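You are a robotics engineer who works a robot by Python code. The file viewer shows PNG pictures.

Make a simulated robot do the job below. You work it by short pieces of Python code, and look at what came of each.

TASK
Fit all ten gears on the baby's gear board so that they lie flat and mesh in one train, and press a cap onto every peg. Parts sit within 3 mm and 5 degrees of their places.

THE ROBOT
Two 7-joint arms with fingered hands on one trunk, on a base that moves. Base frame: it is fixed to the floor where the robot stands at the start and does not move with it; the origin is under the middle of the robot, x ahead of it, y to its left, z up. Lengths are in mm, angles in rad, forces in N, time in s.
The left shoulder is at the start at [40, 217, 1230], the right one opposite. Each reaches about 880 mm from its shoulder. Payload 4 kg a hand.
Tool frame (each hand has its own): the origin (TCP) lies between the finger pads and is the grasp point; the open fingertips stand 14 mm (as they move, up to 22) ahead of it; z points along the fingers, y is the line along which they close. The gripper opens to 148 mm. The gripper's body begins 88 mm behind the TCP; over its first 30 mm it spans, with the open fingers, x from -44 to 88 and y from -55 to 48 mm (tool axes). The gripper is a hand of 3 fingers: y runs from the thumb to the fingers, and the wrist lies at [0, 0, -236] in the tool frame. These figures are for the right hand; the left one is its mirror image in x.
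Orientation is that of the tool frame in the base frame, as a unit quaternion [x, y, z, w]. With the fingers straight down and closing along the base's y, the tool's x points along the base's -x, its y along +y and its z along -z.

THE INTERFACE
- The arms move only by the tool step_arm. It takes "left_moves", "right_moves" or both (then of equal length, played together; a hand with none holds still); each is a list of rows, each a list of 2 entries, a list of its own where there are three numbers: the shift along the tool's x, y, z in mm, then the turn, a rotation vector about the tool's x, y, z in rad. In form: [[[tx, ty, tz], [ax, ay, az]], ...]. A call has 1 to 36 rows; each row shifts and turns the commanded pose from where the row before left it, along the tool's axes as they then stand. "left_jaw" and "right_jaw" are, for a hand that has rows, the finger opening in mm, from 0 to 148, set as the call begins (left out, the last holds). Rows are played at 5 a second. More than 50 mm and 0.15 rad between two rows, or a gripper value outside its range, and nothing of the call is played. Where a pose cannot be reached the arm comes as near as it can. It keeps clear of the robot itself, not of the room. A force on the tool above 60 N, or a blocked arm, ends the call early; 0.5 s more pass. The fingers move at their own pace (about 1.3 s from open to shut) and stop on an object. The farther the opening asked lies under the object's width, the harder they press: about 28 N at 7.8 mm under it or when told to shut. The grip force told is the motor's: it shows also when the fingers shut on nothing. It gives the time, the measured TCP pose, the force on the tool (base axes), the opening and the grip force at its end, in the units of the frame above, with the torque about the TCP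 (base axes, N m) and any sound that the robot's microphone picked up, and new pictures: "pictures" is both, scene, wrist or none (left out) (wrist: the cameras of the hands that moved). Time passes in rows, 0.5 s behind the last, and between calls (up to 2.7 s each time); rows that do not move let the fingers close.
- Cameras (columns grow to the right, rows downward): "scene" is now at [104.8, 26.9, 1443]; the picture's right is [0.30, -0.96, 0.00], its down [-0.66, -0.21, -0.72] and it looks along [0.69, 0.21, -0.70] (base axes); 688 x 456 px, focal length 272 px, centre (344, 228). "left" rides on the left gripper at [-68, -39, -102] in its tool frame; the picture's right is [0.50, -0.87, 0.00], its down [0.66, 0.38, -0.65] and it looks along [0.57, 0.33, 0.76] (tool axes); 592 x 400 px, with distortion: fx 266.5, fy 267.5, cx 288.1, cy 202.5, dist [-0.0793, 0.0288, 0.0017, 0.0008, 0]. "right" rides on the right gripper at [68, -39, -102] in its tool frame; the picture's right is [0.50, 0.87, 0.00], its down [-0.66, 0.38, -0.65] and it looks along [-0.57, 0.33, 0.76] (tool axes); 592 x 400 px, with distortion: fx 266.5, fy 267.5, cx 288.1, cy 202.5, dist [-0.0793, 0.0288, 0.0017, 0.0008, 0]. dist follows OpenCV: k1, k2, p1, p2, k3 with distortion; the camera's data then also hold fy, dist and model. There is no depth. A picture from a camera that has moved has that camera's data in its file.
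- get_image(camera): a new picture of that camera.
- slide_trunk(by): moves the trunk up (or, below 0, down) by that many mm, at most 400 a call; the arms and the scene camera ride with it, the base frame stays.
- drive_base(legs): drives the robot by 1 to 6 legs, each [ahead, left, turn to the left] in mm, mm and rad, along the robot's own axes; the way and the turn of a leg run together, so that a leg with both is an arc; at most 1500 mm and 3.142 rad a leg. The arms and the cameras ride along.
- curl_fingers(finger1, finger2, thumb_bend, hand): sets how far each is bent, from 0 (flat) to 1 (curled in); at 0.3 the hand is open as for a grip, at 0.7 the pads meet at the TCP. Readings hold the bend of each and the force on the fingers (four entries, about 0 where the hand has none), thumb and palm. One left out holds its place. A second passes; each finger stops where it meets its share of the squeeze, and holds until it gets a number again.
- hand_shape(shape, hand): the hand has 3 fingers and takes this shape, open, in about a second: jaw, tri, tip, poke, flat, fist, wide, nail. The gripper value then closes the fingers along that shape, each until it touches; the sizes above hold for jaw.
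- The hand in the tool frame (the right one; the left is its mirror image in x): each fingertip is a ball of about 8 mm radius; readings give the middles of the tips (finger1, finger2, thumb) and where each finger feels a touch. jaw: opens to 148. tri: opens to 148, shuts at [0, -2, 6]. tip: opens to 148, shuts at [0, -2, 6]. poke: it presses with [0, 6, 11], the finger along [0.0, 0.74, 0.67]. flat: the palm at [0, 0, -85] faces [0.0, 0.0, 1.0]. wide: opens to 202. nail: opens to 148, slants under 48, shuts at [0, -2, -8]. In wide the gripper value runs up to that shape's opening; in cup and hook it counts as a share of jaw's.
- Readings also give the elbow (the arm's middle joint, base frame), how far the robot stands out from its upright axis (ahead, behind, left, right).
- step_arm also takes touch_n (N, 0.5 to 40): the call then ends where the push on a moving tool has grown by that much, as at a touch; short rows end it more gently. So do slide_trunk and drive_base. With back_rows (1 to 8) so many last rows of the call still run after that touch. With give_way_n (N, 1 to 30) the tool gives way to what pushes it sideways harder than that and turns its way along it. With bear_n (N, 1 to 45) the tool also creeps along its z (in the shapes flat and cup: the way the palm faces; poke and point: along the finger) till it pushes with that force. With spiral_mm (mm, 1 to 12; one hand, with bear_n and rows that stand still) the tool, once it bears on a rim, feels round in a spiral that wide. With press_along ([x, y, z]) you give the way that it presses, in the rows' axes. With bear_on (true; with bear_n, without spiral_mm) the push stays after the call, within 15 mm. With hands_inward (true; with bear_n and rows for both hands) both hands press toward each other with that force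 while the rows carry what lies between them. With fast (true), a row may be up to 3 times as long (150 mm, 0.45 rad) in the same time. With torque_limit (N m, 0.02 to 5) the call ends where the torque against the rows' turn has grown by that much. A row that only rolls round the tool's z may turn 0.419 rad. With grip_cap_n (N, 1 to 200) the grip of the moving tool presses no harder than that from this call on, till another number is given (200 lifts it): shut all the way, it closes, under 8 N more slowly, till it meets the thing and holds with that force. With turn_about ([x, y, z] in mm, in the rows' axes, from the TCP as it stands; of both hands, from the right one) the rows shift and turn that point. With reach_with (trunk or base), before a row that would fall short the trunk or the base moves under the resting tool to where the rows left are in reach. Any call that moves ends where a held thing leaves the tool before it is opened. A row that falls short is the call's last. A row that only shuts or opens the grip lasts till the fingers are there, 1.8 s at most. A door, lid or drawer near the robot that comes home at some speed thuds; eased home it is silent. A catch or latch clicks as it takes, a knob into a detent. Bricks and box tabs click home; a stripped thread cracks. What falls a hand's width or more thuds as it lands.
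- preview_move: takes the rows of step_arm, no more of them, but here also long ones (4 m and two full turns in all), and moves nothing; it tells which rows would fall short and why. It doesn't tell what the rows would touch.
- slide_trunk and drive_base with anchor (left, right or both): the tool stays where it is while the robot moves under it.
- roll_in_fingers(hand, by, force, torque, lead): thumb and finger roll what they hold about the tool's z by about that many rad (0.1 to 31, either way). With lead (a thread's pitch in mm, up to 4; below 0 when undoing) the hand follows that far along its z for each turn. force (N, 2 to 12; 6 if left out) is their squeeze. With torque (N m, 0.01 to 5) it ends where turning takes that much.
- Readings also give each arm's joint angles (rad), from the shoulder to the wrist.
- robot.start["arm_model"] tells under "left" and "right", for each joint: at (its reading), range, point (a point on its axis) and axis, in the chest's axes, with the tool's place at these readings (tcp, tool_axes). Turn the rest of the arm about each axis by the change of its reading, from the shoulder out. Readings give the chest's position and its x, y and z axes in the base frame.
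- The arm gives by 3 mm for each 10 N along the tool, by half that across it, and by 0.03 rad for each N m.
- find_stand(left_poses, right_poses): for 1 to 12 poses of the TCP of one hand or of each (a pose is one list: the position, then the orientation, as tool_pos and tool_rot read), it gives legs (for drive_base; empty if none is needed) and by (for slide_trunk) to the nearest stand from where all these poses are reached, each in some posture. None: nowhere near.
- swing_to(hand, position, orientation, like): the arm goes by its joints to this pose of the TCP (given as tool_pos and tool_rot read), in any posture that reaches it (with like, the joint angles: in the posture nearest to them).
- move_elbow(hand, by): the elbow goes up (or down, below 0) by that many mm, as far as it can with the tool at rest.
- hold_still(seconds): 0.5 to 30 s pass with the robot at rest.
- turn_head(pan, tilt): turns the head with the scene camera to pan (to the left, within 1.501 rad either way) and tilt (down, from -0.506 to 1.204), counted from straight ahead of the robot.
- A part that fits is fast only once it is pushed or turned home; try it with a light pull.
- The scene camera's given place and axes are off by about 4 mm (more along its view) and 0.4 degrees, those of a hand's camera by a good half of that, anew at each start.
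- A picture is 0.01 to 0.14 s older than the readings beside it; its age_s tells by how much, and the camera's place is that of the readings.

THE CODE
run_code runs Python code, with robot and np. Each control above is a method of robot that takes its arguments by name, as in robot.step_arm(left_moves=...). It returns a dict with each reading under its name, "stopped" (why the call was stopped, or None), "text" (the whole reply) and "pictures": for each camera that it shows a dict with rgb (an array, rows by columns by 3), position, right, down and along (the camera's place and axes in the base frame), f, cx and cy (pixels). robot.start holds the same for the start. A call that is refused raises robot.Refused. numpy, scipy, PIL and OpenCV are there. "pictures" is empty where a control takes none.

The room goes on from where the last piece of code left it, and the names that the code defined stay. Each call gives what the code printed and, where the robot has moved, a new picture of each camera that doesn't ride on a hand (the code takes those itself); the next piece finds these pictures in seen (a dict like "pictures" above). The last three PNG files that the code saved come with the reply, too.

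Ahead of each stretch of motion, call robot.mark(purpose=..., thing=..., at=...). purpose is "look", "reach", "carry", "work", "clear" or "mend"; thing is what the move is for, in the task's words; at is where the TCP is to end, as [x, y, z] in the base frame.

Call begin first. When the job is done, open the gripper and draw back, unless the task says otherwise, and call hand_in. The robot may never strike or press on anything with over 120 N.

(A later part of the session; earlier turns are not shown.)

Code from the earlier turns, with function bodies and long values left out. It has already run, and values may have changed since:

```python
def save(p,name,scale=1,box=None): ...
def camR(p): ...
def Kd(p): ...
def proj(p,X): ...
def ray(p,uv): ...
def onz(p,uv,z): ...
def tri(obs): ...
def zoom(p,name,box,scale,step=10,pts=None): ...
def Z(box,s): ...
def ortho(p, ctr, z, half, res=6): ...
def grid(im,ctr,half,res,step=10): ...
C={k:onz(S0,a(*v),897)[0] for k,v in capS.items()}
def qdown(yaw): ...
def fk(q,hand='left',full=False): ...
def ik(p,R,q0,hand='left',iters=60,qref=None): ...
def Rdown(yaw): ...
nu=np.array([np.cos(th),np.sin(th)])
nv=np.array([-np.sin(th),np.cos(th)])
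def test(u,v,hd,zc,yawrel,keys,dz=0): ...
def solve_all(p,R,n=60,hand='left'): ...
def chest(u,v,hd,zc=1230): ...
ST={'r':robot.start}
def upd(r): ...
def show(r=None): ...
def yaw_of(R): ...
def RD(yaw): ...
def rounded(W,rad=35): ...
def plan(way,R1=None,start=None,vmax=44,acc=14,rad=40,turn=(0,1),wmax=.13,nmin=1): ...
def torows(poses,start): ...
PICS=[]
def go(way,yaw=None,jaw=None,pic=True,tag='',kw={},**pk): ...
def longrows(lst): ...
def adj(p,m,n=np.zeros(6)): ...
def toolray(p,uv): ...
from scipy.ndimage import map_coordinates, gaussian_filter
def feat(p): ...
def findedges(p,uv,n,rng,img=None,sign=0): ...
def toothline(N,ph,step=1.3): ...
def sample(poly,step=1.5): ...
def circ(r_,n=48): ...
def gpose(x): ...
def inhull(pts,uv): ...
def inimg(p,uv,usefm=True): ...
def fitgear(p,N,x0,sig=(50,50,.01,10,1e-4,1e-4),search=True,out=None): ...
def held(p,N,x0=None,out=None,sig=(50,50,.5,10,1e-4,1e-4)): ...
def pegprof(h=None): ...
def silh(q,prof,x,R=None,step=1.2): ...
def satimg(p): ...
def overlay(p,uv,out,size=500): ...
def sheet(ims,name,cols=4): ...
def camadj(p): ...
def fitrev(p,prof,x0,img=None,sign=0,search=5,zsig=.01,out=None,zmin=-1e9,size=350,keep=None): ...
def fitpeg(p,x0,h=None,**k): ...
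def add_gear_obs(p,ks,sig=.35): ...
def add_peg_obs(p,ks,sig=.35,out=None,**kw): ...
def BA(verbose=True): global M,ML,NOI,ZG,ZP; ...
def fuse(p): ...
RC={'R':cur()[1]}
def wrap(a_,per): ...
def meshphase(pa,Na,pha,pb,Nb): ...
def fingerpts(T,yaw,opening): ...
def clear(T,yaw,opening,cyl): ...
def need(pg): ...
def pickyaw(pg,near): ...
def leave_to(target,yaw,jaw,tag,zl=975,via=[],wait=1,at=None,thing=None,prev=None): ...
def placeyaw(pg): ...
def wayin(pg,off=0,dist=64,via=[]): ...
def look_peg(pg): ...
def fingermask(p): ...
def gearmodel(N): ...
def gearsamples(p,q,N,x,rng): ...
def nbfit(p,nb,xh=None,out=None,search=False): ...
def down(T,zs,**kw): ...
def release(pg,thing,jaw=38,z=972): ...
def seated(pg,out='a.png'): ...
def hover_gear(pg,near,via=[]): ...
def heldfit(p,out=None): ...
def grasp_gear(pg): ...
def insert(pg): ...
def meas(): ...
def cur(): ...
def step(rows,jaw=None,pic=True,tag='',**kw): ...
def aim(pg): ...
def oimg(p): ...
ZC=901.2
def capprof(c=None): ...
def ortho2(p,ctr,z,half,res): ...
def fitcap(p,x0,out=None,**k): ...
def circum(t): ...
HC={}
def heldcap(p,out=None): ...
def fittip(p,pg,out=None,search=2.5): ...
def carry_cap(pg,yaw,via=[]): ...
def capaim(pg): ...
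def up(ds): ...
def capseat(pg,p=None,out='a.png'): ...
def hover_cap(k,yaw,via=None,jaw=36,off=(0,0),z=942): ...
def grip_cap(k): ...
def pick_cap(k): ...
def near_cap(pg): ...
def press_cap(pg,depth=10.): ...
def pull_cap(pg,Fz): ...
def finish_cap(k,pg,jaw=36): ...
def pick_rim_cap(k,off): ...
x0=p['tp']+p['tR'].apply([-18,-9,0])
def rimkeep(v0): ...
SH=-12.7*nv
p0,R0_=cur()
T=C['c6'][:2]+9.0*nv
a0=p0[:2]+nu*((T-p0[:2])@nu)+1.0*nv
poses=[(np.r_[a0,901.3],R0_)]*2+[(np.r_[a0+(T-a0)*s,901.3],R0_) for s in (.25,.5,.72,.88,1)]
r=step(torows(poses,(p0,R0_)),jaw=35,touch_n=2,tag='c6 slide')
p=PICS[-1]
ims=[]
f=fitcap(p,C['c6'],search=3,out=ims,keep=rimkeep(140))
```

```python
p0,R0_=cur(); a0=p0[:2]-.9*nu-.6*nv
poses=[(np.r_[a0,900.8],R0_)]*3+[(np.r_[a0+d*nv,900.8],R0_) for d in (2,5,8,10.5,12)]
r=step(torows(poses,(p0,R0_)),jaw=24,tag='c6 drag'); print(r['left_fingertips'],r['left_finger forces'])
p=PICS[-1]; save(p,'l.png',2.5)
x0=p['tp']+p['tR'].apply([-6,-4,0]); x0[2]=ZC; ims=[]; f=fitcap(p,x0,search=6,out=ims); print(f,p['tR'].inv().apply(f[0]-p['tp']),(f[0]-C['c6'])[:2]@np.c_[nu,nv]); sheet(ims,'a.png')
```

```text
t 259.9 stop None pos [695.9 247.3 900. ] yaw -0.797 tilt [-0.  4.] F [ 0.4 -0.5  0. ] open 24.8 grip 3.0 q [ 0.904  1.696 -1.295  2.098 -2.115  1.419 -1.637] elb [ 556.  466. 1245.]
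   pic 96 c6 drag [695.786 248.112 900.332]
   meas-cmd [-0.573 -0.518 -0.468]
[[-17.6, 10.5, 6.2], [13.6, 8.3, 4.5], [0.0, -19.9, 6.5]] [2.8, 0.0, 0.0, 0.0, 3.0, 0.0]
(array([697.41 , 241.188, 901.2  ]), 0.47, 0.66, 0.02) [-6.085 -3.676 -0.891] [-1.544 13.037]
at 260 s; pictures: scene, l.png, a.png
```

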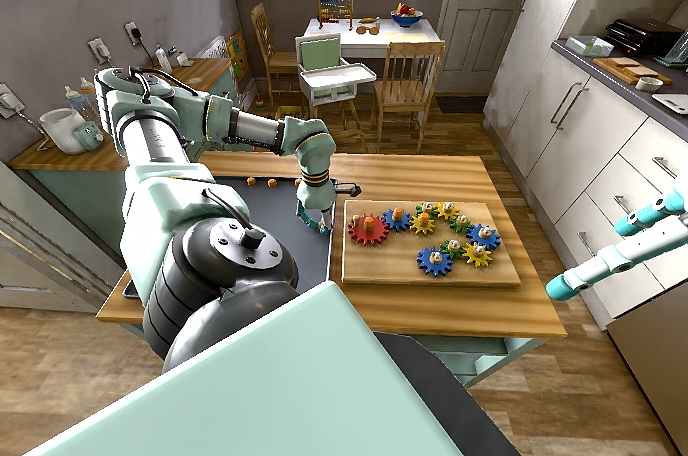

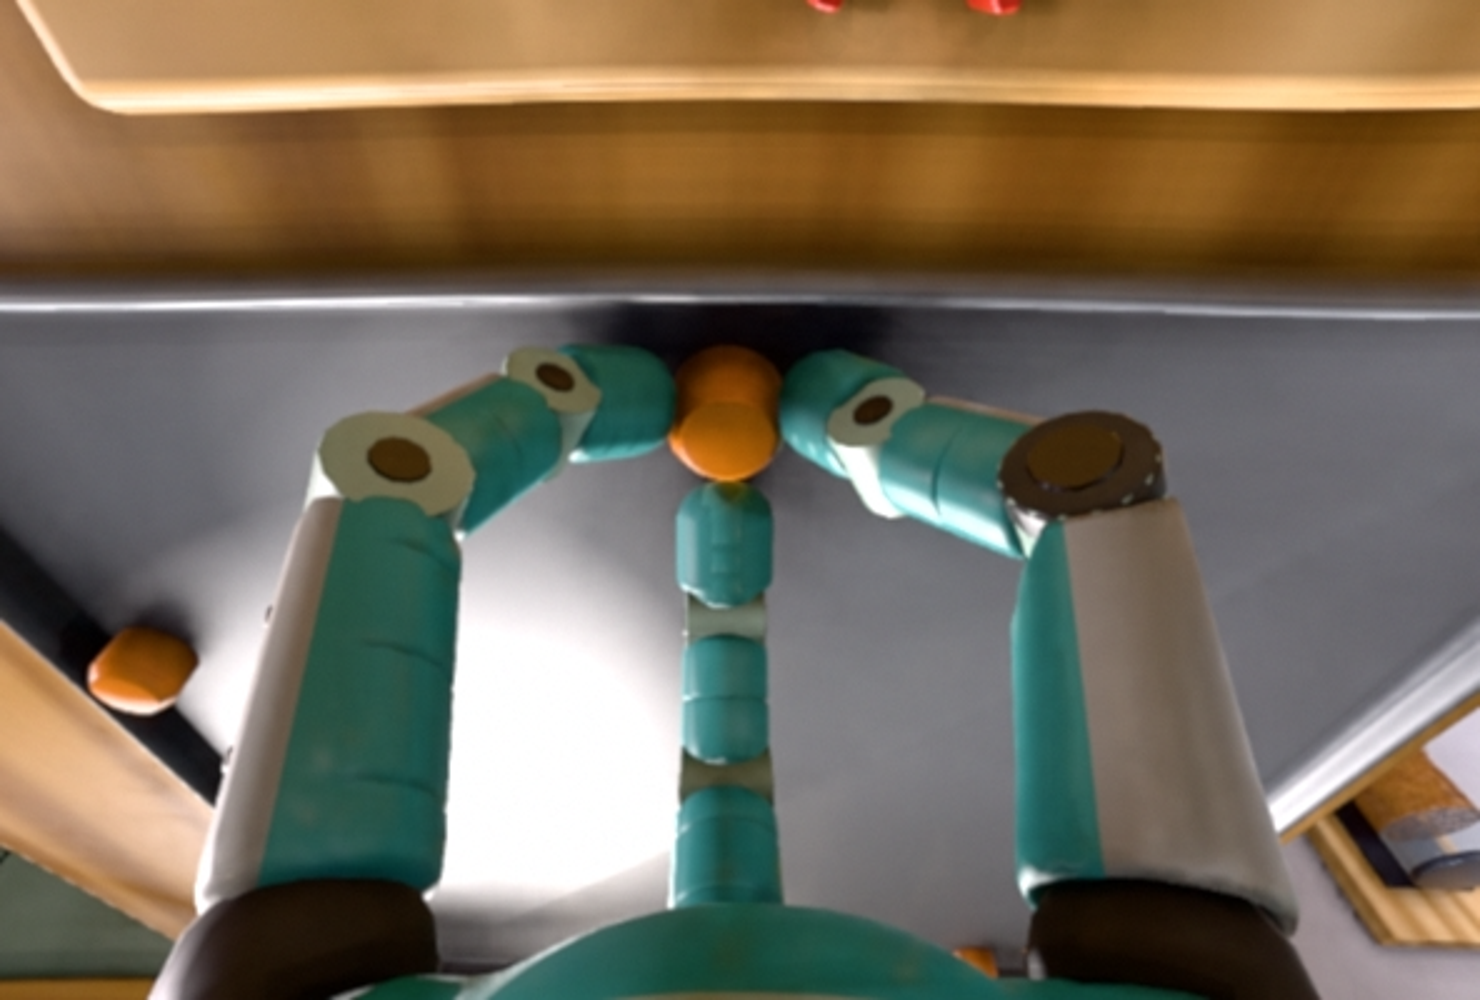

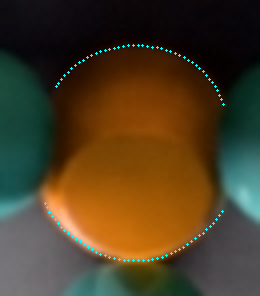

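```python
def recentre(k):
    p0,R0_=cur(); T=C[k][:2]+(p0[:2]-meas()[:2])*.5; z=p0[2]-.4
    poses=[(p0,R0_)]+[(np.r_[p0[:2]+(T-p0[:2])*s,z],R0_) for s in (.4,.8,1)]
    r=step(torows(poses,(p0,R0_)),jaw=31,tag=k+' centre'); p=PICS[-1]
    f=fitcap(p,C[k],search=3); loc=p['tR'].inv().apply(f[0]-p['tp']); print('   cap rel',loc,f[1:]); return loc
C['c6']=f[0]; loc=recentre('c6')
assert np.hypot(*loc[:2])<2.6
grip_cap('c6')
carry_cap('g',-.55); e=near_cap('g')
```

```text
t 261.7 stop None pos [697.3 240.9 900. ] yaw -0.797 tilt [-1.  3.] F [ 1.4 -0.1  1.4] open 30.4 grip 0.0 q [ 0.904  1.679 -1.286  2.101 -2.129  1.433 -1.621] elb [ 562.  465. 1239.]
   pic 97 c6 centre [696.255 241.278 900.352]
   meas-cmd [-1.356 -0.092  0.093]
   cap rel [-0.843  0.999 -0.846] (0.42, 0.93, 0.13)
t 263.1 stop None pos [696.7 241.2 900. ] yaw -0.797 tilt [-0.  4.] F [-0.7  0.   1. ] open 19.6 grip 27.7 q [ 0.904  1.681 -1.286  2.1   -2.128  1.433 -1.625] elb [ 558.  465. 1240.]
   pic 98 c6 grip [696.422 241.957 899.821]
   meas-cmd [-0.782  0.615 -0.466]
   forces [25.2, 26.3, 0.0, 0.0, 26.5, 0.1]
   cap in tool [ 0.091  1.549 -1.539] (0.47, 0.53, 0.39) tips [-0.85  1.73] tipz 4.8
t 265.9 stop None pos [812.6 -16.8 988.8] yaw -0.551 tilt [0. 0.] F [0.7 0.4 0.6] open 19.8 grip 28.2 q [ 1.356  0.908 -1.206  1.48  -2.487  2.176 -1.653] elb [ 691.  233. 1182.]
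   pic 99 g capover [812.798 -17.027 988.825]
   meas-cmd [ 0.169 -0.256  0.825]
   cap in tool [ 0.039  1.835 -1.539] (0.4, 0.54, 0.22) tips [-0.85  1.73] tipz 4.8
   peg g (array([813.995, -15.922, 938.87 ]), 0.36, 0.55, 0.12) was [813.361 -15.402 938.87 ]
t 267.7 stop None pos [812.8 -17.1 956.7] yaw -0.551 tilt [0. 0.] F [ 0.6 -0.5 -0.2] open 19.8 grip 28.6 q [ 1.283  0.904 -1.19   1.477 -2.484  2.1   -1.618] elb [ 685.  236. 1165.]
   pic 100 g capnear [813.204 -16.677 956.555]
   meas-cmd [0.726 0.352 0.055]
   xy err [-0.726 -0.352]
at 268 s; pictures: scene, g.png, a.png, l.png
```

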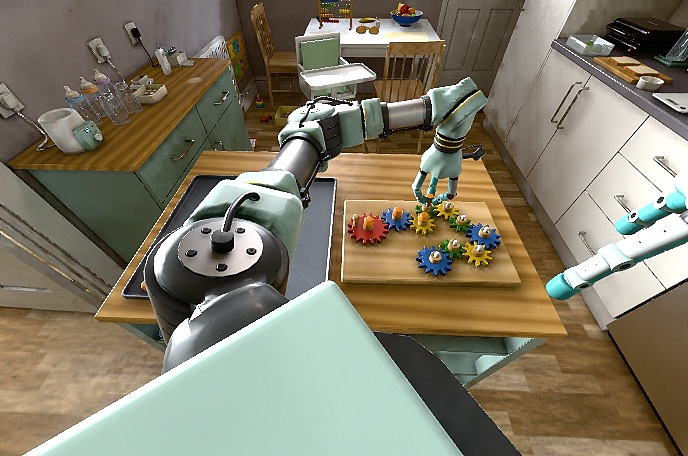

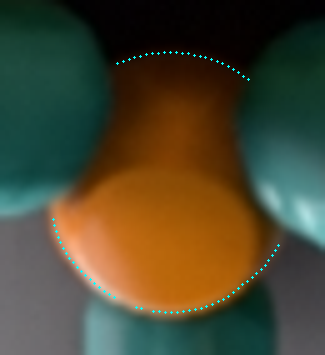

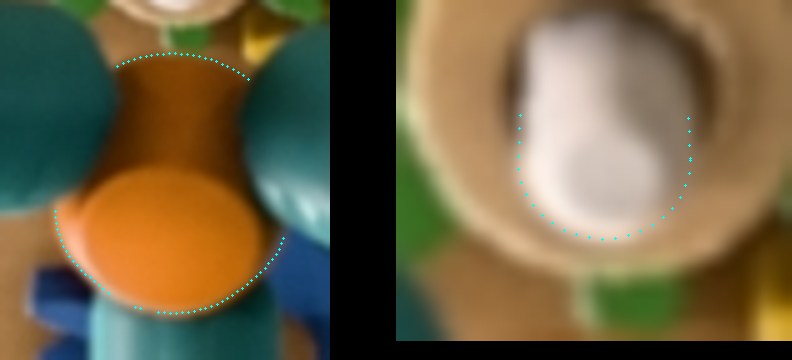

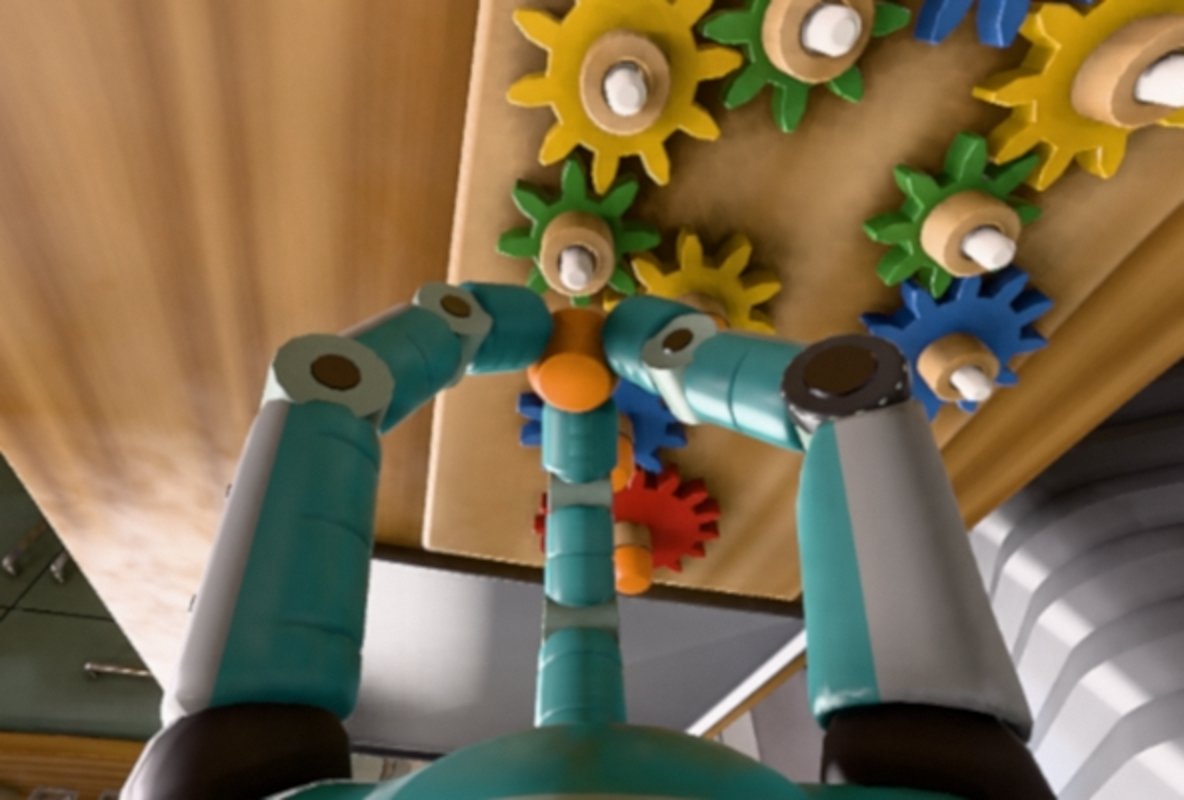

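```python
def pull_cap(pg,Fz):
    tot=.31*Fz+6.7
    r=step(up([tot*.38,tot*.38,tot*.24,0,0]),tag=pg+' cappull'); print('   pull',r['left_mean force']); return r['left_mean force'][2]
finish_cap('c6','g',jaw=31)
hover_cap('c10',np.radians(44.4),jaw=31,off=-2.5*nu,z=930)
```

```text
t 270.1 stop None pos [812.5 -15.7 939. ] yaw -0.549 tilt [ 7. -6.] F [ 1.   0.2 16.6] open 20.4 grip 28.2 q [ 1.239  0.901 -1.18   1.471 -2.482  2.047 -1.593] elb [ 683.  234. 1156.]
   >> ['heard: snap']
   pic 101 g cappress [812.439 -16.148 939.935]
   meas-cmd [-0.188  0.851  3.895]
   snap True Fz 16.6 tipz 4.4
t 271.2 stop None pos [812.5 -16.3 940.9] yaw -0.551 tilt [0. 0.] F [ 2.  -1.1 -4.1] open 19.2 grip 27.9 q [ 1.25   0.904 -1.189  1.48  -2.478  2.061 -1.595] elb [ 683.  235. 1157.]
   pic 102 g cappull [812.662 -16.275 940.969]
   meas-cmd [-0.044  0.649 -1.876]
   pull [1.55, -0.82, -3.05]
t 273.8 stop None pos [811.5 -15.3 976.7] yaw -0.549 tilt [ 2. -1.] F [-1.1 -0.5  0. ] open 31.5 grip 0.1 q [ 1.337  0.913 -1.218  1.487 -2.466  2.129 -1.625] elb [ 690.  236. 1177.]
   pic 103 g clear [811.753 -16.132 976.467]
   meas-cmd [-0.64   0.432 -1.533]
   cap on g (array([813.157, -14.85 , 942.5  ]), 0.62, 1.0, 0.25) top z by peg axis 943.5 side err 0.1
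t 277.1 stop None pos [840.8 370.2 929.1] yaw 0.773 tilt [2. 1.] F [1.  0.7 0.6] open 31.4 grip 0.3 q [ 0.906  1.614 -1.141  1.337 -1.967  1.606 -0.862] elb [ 575.  453. 1228.]
   pic 104 c10 hover [840.227 370.425 929.173]
   meas-cmd [-1.014  1.631 -0.827]
   seen c10 (array([844.726, 370.553, 901.2  ]), 0.21, 1.0, -0.0) was [843.662 369.414 901.2  ]
at 277 s; pictures: scene, s.png, h.png, l.png
```

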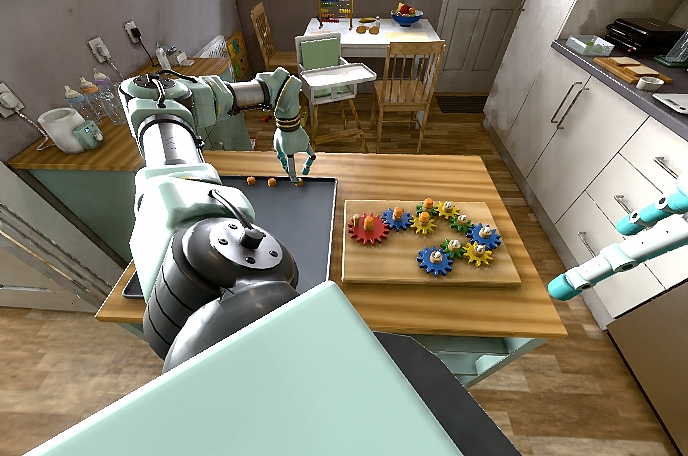

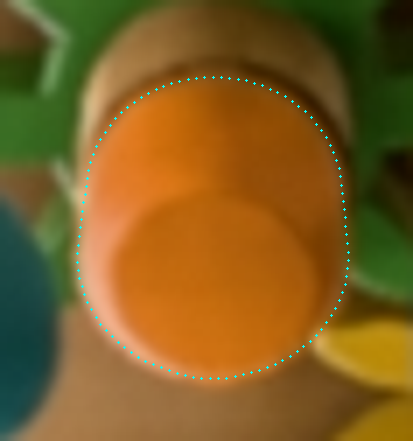

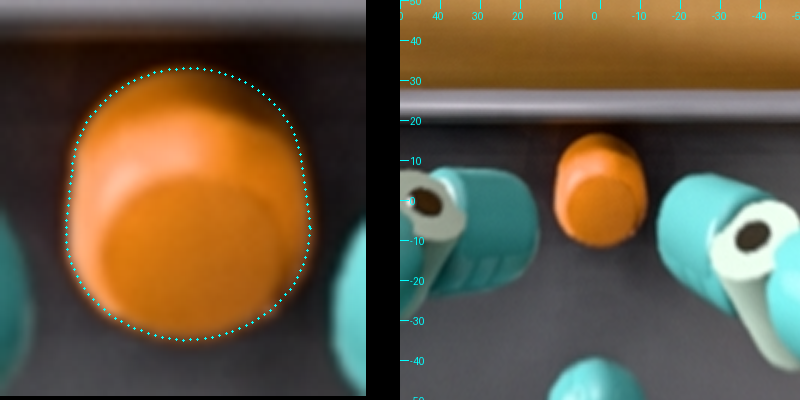

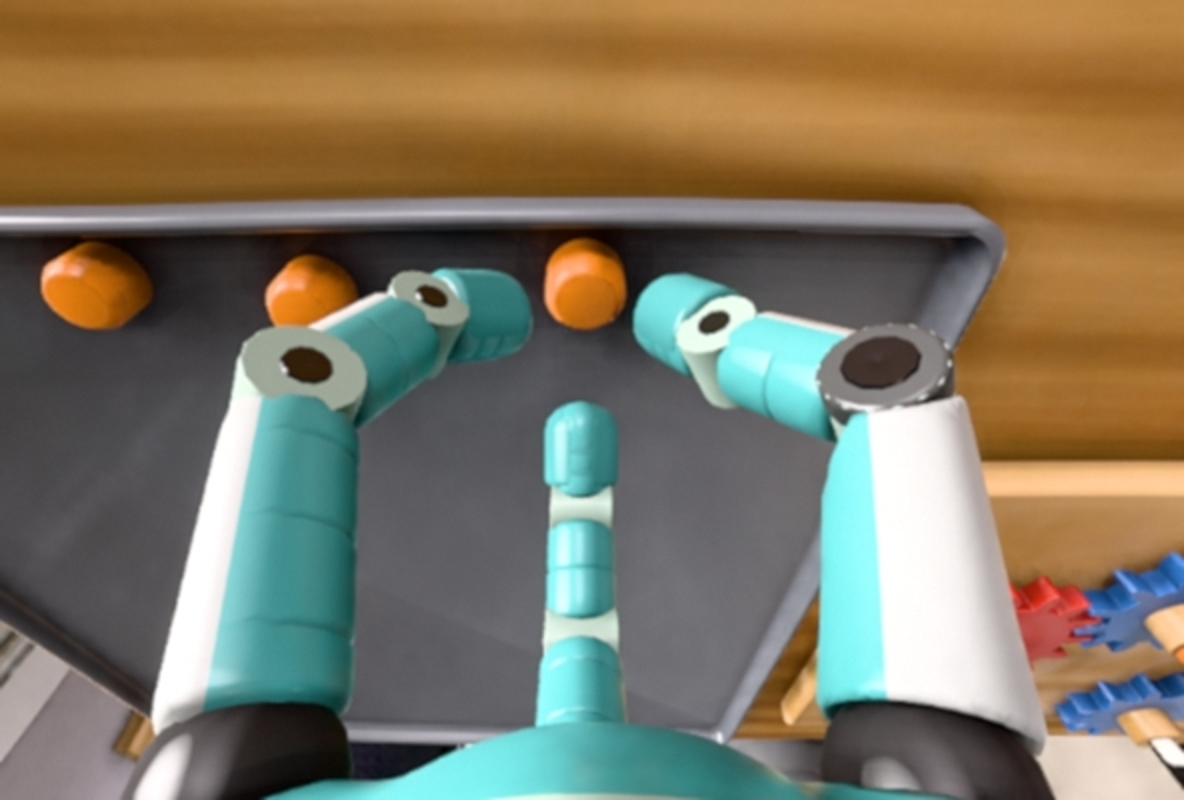

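```python
def pick_rim_cap(k,off):
    T=C[k][:2]+off
    go([[*T,916.5]],None,tag=k+' low',vmax=9,acc=5)
    p=PICS[-1]; f=fitcap(p,C[k],search=2); T=.5*(f[0][:2]+C[k][:2])+off; print('   seen',f,'err',T-meas()[:2])
    RC['p']=.35*RC['p']+.65*meas()
    r=down(T,[913,910,907,904.5,902.5,901,899.6,898.4,897.3,896.3],touch_n=2,tag=k+' touch')
    p=PICS[-1]; f=fitcap(p,C[k],search=2); loc=p['tR'].inv().apply(f[0]-p['tp']); C[k]=f[0]; print('   cap rel',loc,r['left_finger forces']); save(p,'l.png',2); return loc,p['tp'][2]
loc,z=pick_rim_cap('c10',-1.3*nu)
assert np.hypot(*loc[:2])<2.5 and z<901.6
grip_cap('c10'); carry_cap('f',.2); e=near_cap('f')
```

```text
t 278.0 stop None pos [843.6 370.8 918. ] yaw 0.771 tilt [-2. -1.] F [0.4 0.3 0.6] open 31.4 grip 0.0 q [ 0.89   1.595 -1.155  1.309 -1.951  1.569 -0.86 ] elb [ 577.  450. 1224.]
   pic 105 c10 low [843.558 370.633 917.811]
   meas-cmd [0.091 0.402 1.311]
   seen (array([844.039, 370.307, 901.2  ]), 0.25, 1.0, 0.11) err [-0.435 -0.525]
t 280.1 stop stopped in row 8 (left hand): the force on the tool changed by as much as was asked; the commanded pose now lies on the row's line, as far along as the tool got pos [844.1 369.  901.7] yaw 0.771 tilt [0. 0.] F [-2.  -0.4 -0.6] open 30.2 grip 0.0 q [ 0.866  1.58  -1.171  1.295 -1.923  1.515 -0.843] elb [ 583.  446. 1218.]
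   pic 106 c10 touch [844.087 369.004 901.938]
   meas-cmd [ 0.964 -1.103  5.638]
   cap rel [-0.873  0.266  0.739] [1.1, 0.0, 0.0, 0.0, 1.0, 0.1]
Traceback (most recent call last):
  File "code82", line 10, in <module>
    assert np.hypot(*loc[:2])<2.5 and z<901.6
           ^^^^^^^^^^^^^^^^^^^^^^^^^^^^^^^^^^
AssertionError
at 280 s; pictures: scene, l.png
```

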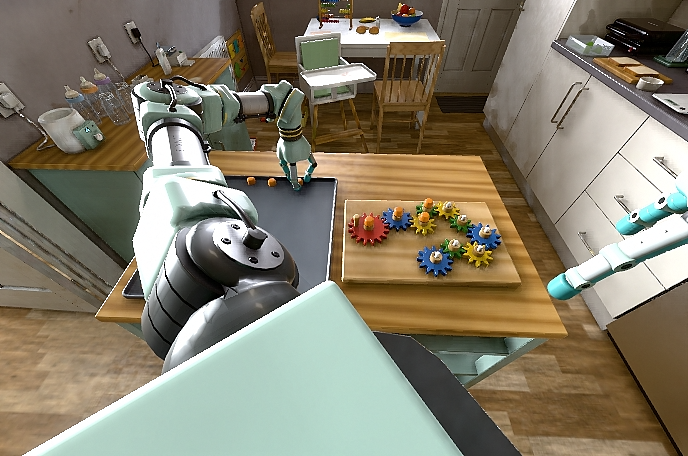

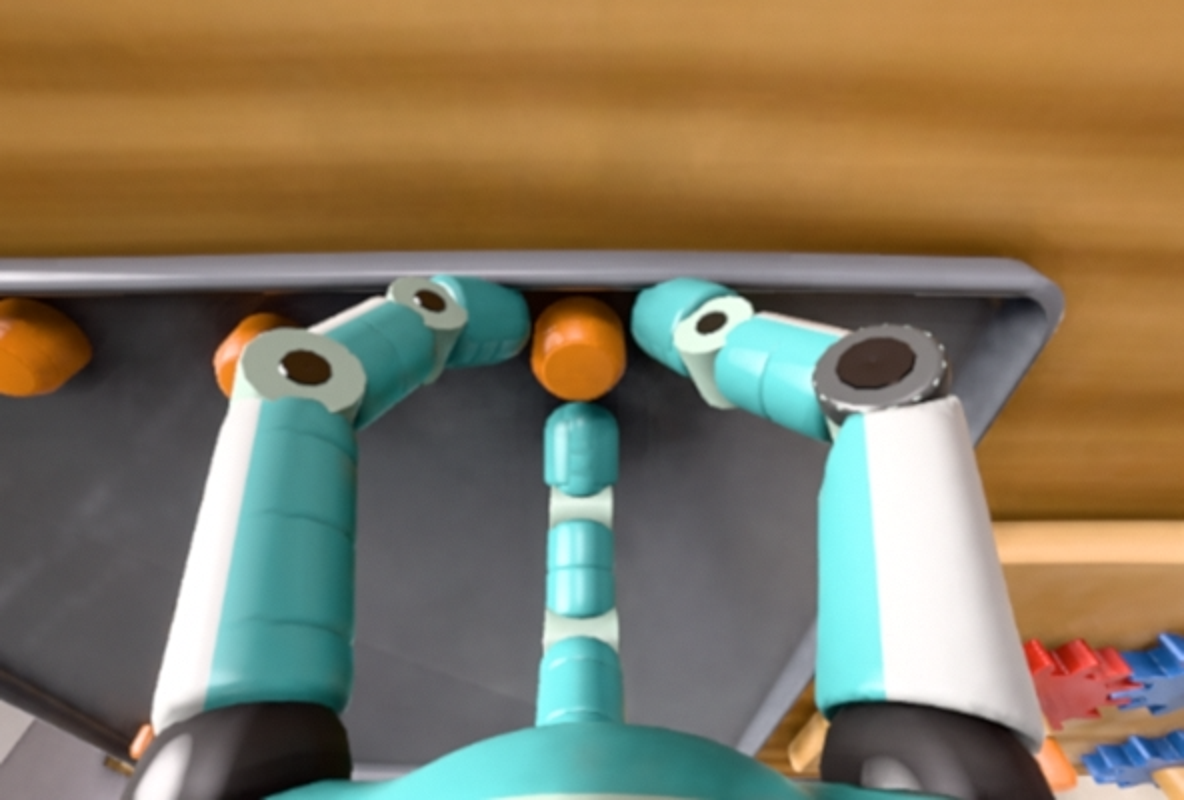

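```python
p0,R0_=cur()
poses=[(np.r_[p0[:2]-.4*nu,p0[2]-d],R0_) for d in (.3,1.2,2.1)]
r=step(torows(poses,(p0,R0_)),jaw=26.5,tag='c10 settle',pic=False); print(r['left_finger forces'])
assert r['left_tool_pos'][2]<901.4
grip_cap('c10'); carry_cap('f',.2); e=near_cap('f')
```

```text
t 281.5 stop None pos [842.  369.8 898.9] yaw 0.771 tilt [2. 1.] F [0.  0.5 1.2] open 26.3 grip 0.1 q [ 0.86   1.581 -1.176  1.3   -1.916  1.503 -0.836] elb [ 582.  447. 1220.]
   meas-cmd [-1.699  0.895 -0.938]
[0.6, 0.1, 0.0, 0.0, 0.0, 0.1]
t 282.7 stop None pos [841.9 369.7 898.6] yaw 0.771 tilt [0. 0.] F [0.6 1.1 0.2] open 19.8 grip 28.1 q [ 0.86   1.581 -1.176  1.3   -1.916  1.503 -0.834] elb [ 582.  447. 1220.]
   pic 107 c10 grip [842.494 370.026 898.926]
   meas-cmd [-1.205  1.121 -0.913]
   forces [25.0, 25.5, 0.1, 0.0, 26.5, 0.0]
   cap in tool [ 0.891  0.177 -1.987] (0.17, 0.41, 0.18) tips [0.804 0.577] tipz 4.8
t 286.2 stop None pos [829.  -67.1 987.5] yaw 0.204 tilt [4. 2.] F [ 0.1 -0.6 -0.3] open 19.7 grip 28.0 q [ 1.407  0.761 -1.262  1.286 -2.485  2.135 -0.916] elb [ 692.  178. 1194.]
   pic 108 f capover [828.034 -67.49  987.506]
   meas-cmd [ 0.253  0.116 -0.494]
   cap in tool [ 1.045  0.281 -1.989] (0.8, 0.52, -0.08) tips [0.521 0.41 ] tipz 5.0
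   peg f (array([826.777, -68.029, 938.87 ]), 0.19, 0.55, 0.55) was [826.873 -67.61  938.87 ]
t 287.3 stop None pos [826.6 -67.7 954.8] yaw 0.204 tilt [4. 2.] F [-0.3 -0.3 -0.3] open 19.7 grip 28.5 q [ 1.342  0.756 -1.246  1.279 -2.484  2.068 -0.887] elb [ 688.  176. 1171.]
   pic 109 f capnear [827.464 -67.401 955.37 ]
   meas-cmd [-0.304  0.513 -1.13 ]
   xy err [ 0.304 -0.513]
at 287 s; pictures: scene, g.png, a.png, l.png
```

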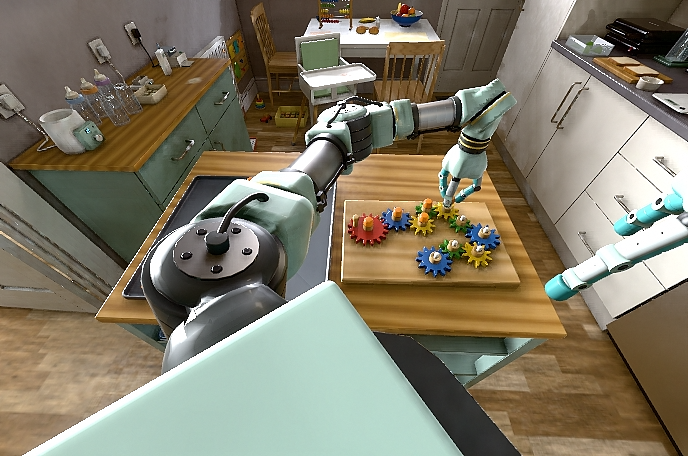

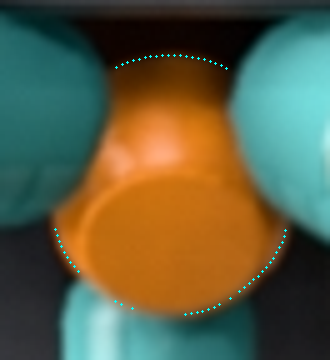

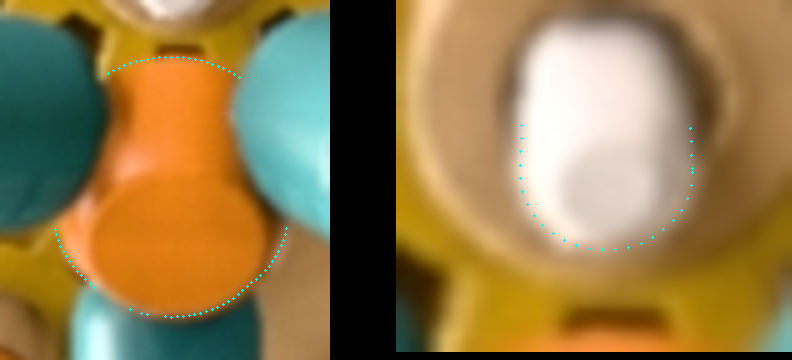

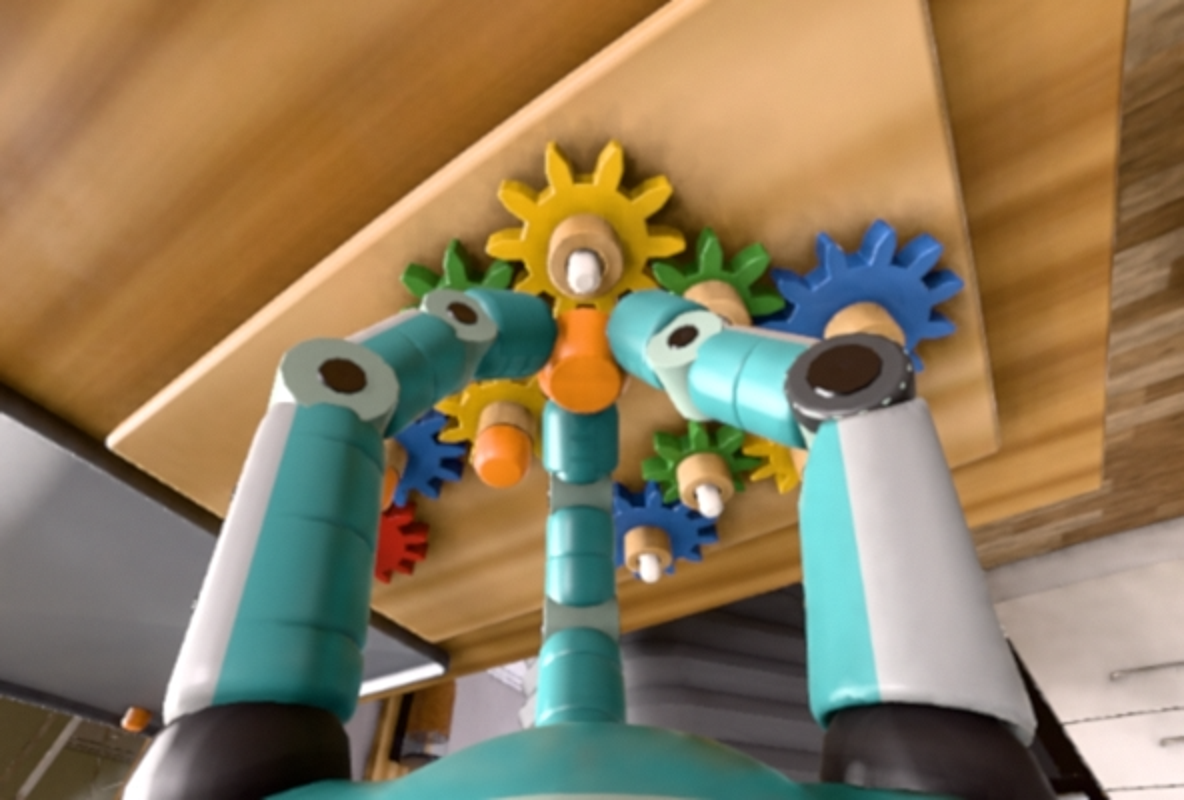

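```python
for k in ('c9','c8'):
    f=fitcap(PICS[104],C[k],search=6); print(k,f,C[k]); 
    if f and f[1]<.8: C[k]=f[0]
print([(k,round(C['c10'][:2]@nu+19.3-C[k][:2]@nu,1)) for k in ('c9','c8')])
finish_cap('c10','f',jaw=32)
hover_cap('c9',np.radians(44.4),jaw=32,z=930)
```

```text
c9 (array([820.231, 449.18 , 901.2  ]), 0.14, 0.47, 0.06) [818.872 448.523 901.2  ]
c8 (array([809.679, 514.092, 901.2  ]), 0.2, 1.0, -0.01) [808.652 513.487 901.2  ]
[('c9', np.float64(23.1)), ('c8', np.float64(17.2))]
t 289.6 stop None pos [828.1 -68.1 938.4] yaw 0.204 tilt [ 4. -4.] F [-2.3  4.4 16.3] open 19.9 grip 27.8 q [ 1.306  0.747 -1.236  1.258 -2.48   2.023 -0.876] elb [ 687.  178. 1158.]
   >> ['heard: snap']
   pic 110 f cappress [827.913 -68.    939.188]
   meas-cmd [ 0.49  -0.745  3.685]
   snap True Fz 16.3 tipz 5.1
t 290.7 stop None pos [826.8 -67.1 941.4] yaw 0.202 tilt [-1.  6.] F [-1.8  2.8 -2.6] open 19.5 grip 27.8 q [ 1.316  0.75  -1.246  1.267 -2.477  2.035 -0.876] elb [ 686.  175. 1164.]
   pic 111 f cappull [827.391 -67.678 940.889]
   meas-cmd [-0.237  0.036 -1.803]
   pull [-2.97, 2.23, -1.65]
t 291.4 stop None pos [826.9 -67.1 941.4] yaw 0.202 tilt [-3.  6.] F [-3.2  3.1 -3.8] open 19.5 grip 27.8 q [ 1.316  0.75  -1.246  1.267 -2.478  2.035 -0.876] elb [ 686.  175. 1164.]
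   pic 112 f pull2 [827.428 -67.731 940.984]
   meas-cmd [ 0.083 -0.072 -2.107]
   pull2 -2.27
t 294.6 stop None pos [829.1 -68.1 977.5] yaw 0.202 tilt [-3.  6.] F [0.3 0.4 0.2] open 33.4 grip 0.0 q [ 1.398  0.756 -1.278  1.269 -2.463  2.1   -0.906] elb [ 694.  176. 1187.]
   pic 113 f clear [829.51  -67.708 977.115]
   meas-cmd [ 1.685  0.416 -0.885]
   cap on f (array([826.619, -66.882, 942.5  ]), 0.6, 1.0, 0.37) top z by peg axis 943.3 side err 0.6
t 298.2 stop None pos [821.5 449.8 929.3] yaw 0.775 tilt [0. 4.] F [ 0.4 -0.3  0.5] open 33.4 grip 0.0 q [ 1.037  1.716 -1.384  1.244 -1.827  1.508 -1.033] elb [ 550.  476. 1243.]
   pic 114 c9 hover [821.116 449.325 928.335]
   meas-cmd [ 0.885  0.145 -1.665]
   seen c9 (array([820.645, 449.078, 901.2  ]), 0.22, 1.0, 0.12) was [820.231 449.18  901.2  ]
at 298 s; pictures: scene, s.png, h.png, l.png
```

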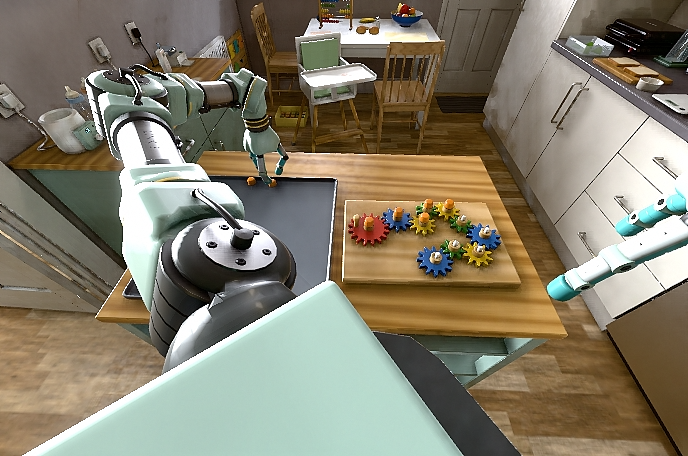

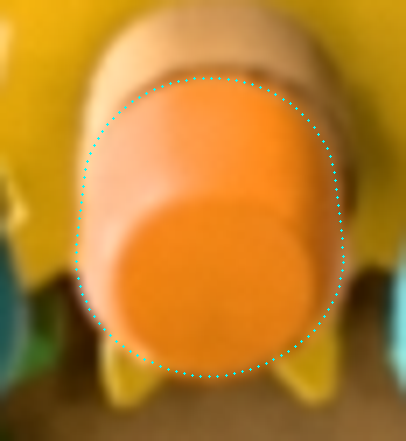

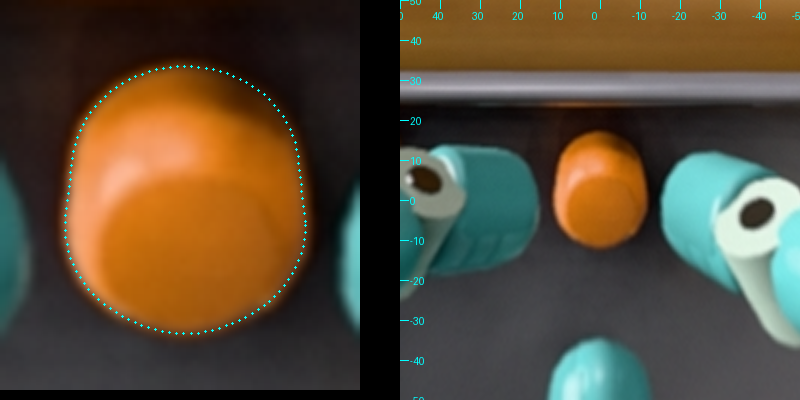

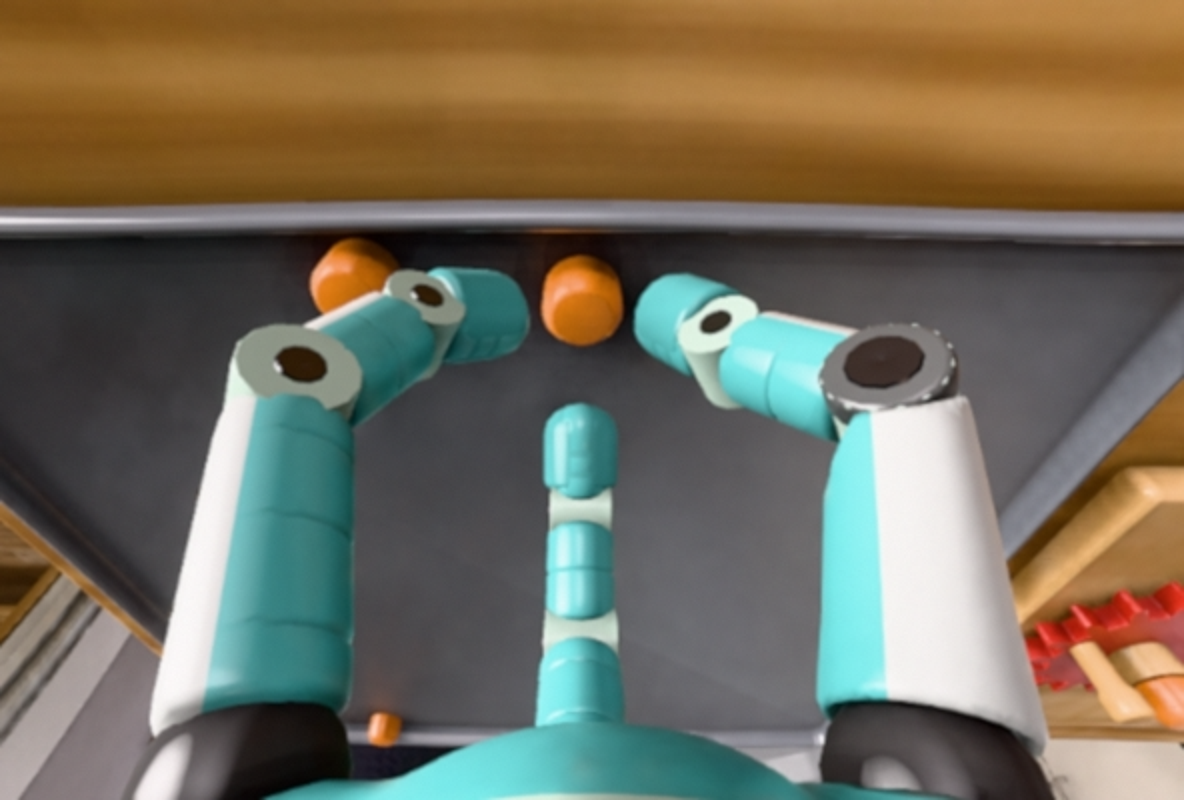

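```python
def pick_checked(k,off=(0,0),zs=(925,920,915,911,907,904.5,902.5,901,899.6,898.4,897.3,896.3)):
    T=C[k][:2]+off; RC['p']=.6*RC['p']+.4*meas()
    r=down(T,zs,touch_n=2,tag=k+' touch')
    p=PICS[-1]; f=fitcap(p,C[k],search=2.5); loc=p['tR'].inv().apply(f[0]-p['tp']); C[k]=f[0]; print('   cap rel',loc,r['left_finger forces']); save(p,'l.png',2); return loc,p['tp'][2]
loc,z=pick_checked('c9',-.3*nu)
assert np.hypot(*loc[:2])<2.6 and z<901.6
grip_cap('c9'); carry_cap('e',.1); e=near_cap('e')
```

```text
t 300.8 stop stopped in row 11 (left hand): the force on the tool changed by as much as was asked; the commanded pose now lies on the row's line, as far along as the tool got pos [820.2 449.5 901.7] yaw 0.773 tilt [1. 3.] F [ 0.2 -0.7  0.8] open 32.1 grip 0.1 q [ 1.011  1.689 -1.45   1.223 -1.752  1.398 -1.004] elb [ 556.  469. 1236.]
   pic 115 c9 touch [820.345 449.111 901.403]
   meas-cmd [-0.009  0.108  5.103]
   cap rel [0.676 0.869 0.202] [0.1, 0.1, 0.0, 0.0, 0.6, 0.0]
t 302.3 stop None pos [820.2 449.5 901.5] yaw 0.773 tilt [1. 3.] F [0.5 0.  0.2] open 20.0 grip 28.1 q [ 1.011  1.689 -1.45   1.225 -1.752  1.398 -1.002] elb [ 554.  468. 1235.]
   pic 116 c9 grip [820.348 449.115 901.2  ]
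   meas-cmd [ 0.002  0.004 -0.202]
   forces [23.8, 25.2, 0.0, 0.0, 25.8, 0.0]
   cap in tool [ 1.375  1.597 -0.854] (0.31, 0.47, 0.47) tips [-0.621  0.799] tipz 4.3
t 306.4 stop None pos [ 789.  -105.5  989. ] yaw 0.098 tilt [-2. -4.] F [ 0.2 -0.4 -0.4] open 19.9 grip 27.9 q [ 1.398  0.7   -1.244  1.377 -2.505  2.173 -0.899] elb [ 691.  153. 1181.]
   pic 117 e capover [ 788.14  -105.737  989.584]
   meas-cmd [-1.791  1.109  1.584]
   cap in tool [ 1.701  1.531 -0.847] (0.4, 0.53, 0.37) tips [-0.308  0.617] tipz 4.1
   peg e (array([ 788.594, -105.327,  938.87 ]), 0.17, 0.56, 0.75) was [ 788.403 -105.393  938.87 ]
Traceback (most recent call last):
  File "code85", line 8, in <module>
    grip_cap('c9'); carry_cap('e',.1); e=near_cap('e')
                                         ~~~~~~~~^^^^^
  File "code70", line 22, in near_cap
    assert np.linalg.norm(HC['pegseen'][:2]-P[pg][:2])<2.5 and np.linalg.norm(HC['loc'][:2]-HC['cc'])<2.2,'check aim'
           ^^^^^^^^^^^^^^^^^^^^^^^^^^^^^^^^^^^^^^^^^^^^^^^^^^^^^^^^^^^^^^^^^^^^^^^^^^^^^^^^^^^^^^^^^^^^^^
AssertionError: check aim
at 306 s; pictures: scene, g.png, a.png, l.png
```

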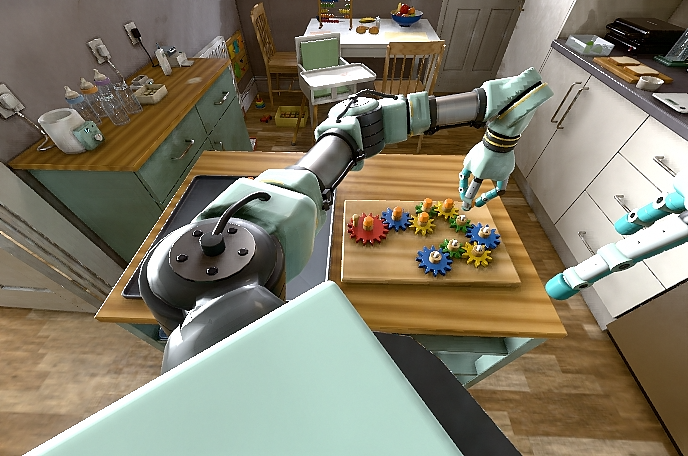

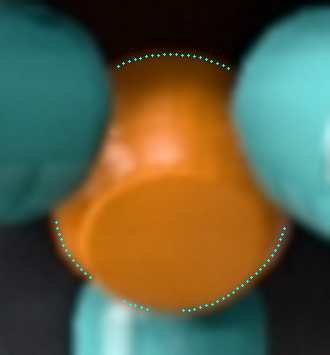

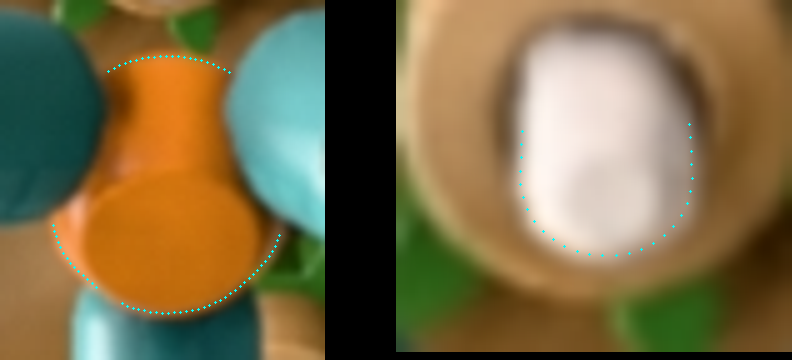

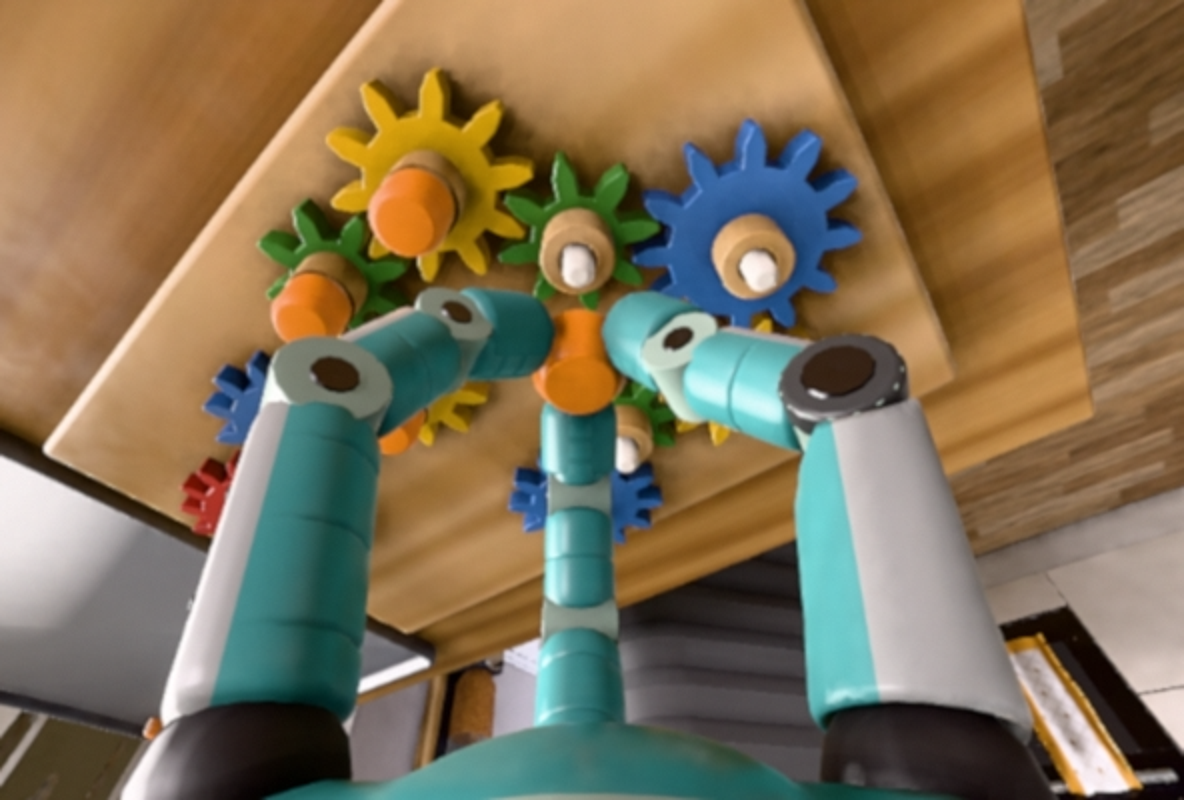

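```python
HC['lz']=-1.6; heldcap(PICS[-1]); e=near_cap('e')
finish_cap('c9','e',jaw=33)
hover_cap('c8',np.radians(44.4),jaw=33,off=-4.5*nu,z=930)
```

```text
cap in tool [ 1.231  1.253 -1.598] (0.41, 0.53, 0.2) tips [-0.308  0.617] tipz 4.1
t 307.6 stop None pos [ 789.3 -107.1  955.8] yaw 0.098 tilt [-2. -4.] F [-0.1  0.8  0.4] open 19.9 grip 27.8 q [ 1.33   0.693 -1.234  1.36  -2.508  2.101 -0.874] elb [ 688.  157. 1163.]
   pic 118 e capnear [ 789.248 -106.801  955.238]
   meas-cmd [-0.103 -0.454 -1.262]
   xy err [0.103 0.454]
t 310.3 stop None pos [ 789.8 -106.3  938.8] yaw 0.1 tilt [-4. -8.] F [-2.6  4.8 16.4] open 20.3 grip 27.8 q [ 1.295  0.686 -1.227  1.344 -2.506  2.059 -0.864] elb [ 687.  157. 1156.]
   >> ['heard: snap']
   pic 119 e cappress [ 789.566 -106.485  938.974]
   meas-cmd [ 0.605 -0.858  3.054]
   snap True Fz 16.4 tipz 4.0
t 311.9 stop None pos [ 788.4 -107.2  941.1] yaw 0.098 tilt [-8. -0.] F [-2.   1.2 -3.1] open 20.1 grip 27.8 q [ 1.306  0.691 -1.236  1.356 -2.503  2.07  -0.859] elb [ 687.  156. 1155.]
   pic 120 e cappull [ 788.617 -106.804  941.384]
   meas-cmd [-0.627 -0.407 -1.387]
   pull [-1.91, 1.74, -2.6]
t 314.3 stop None pos [ 789.3 -106.2  979.4] yaw 0.098 tilt [-4. -6.] F [ 0.2 -0.3  0.4] open 32.4 grip 0.0 q [ 1.388  0.698 -1.26   1.365 -2.484  2.131 -0.883] elb [ 690.  158. 1180.]
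   pic 121 e clear [ 790.151 -105.94   978.959]
   meas-cmd [0.795 0.759 0.959]
   cap on e (array([ 787.655, -104.127,  942.5  ]), 0.56, 1.0, 0.25) top z by peg axis 944.5 side err 0.9
t 318.9 stop None pos [804.6 511.  929.8] yaw 0.773 tilt [0. 4.] F [-0.4  0.5  0.2] open 32.4 grip 0.0 q [ 1.031  1.768 -1.459  1.119 -1.714  1.471 -1.216] elb [ 532.  483. 1250.]
   pic 122 c8 hover [805.028 511.069 930.005]
   meas-cmd [-0.292 -1.907  0.005]
   seen c8 (array([809.728, 513.861, 901.2  ]), 0.21, 1.0, 0.2) was [809.679 514.092 901.2  ]
at 319 s; pictures: scene, s.png, h.png, l.png
```

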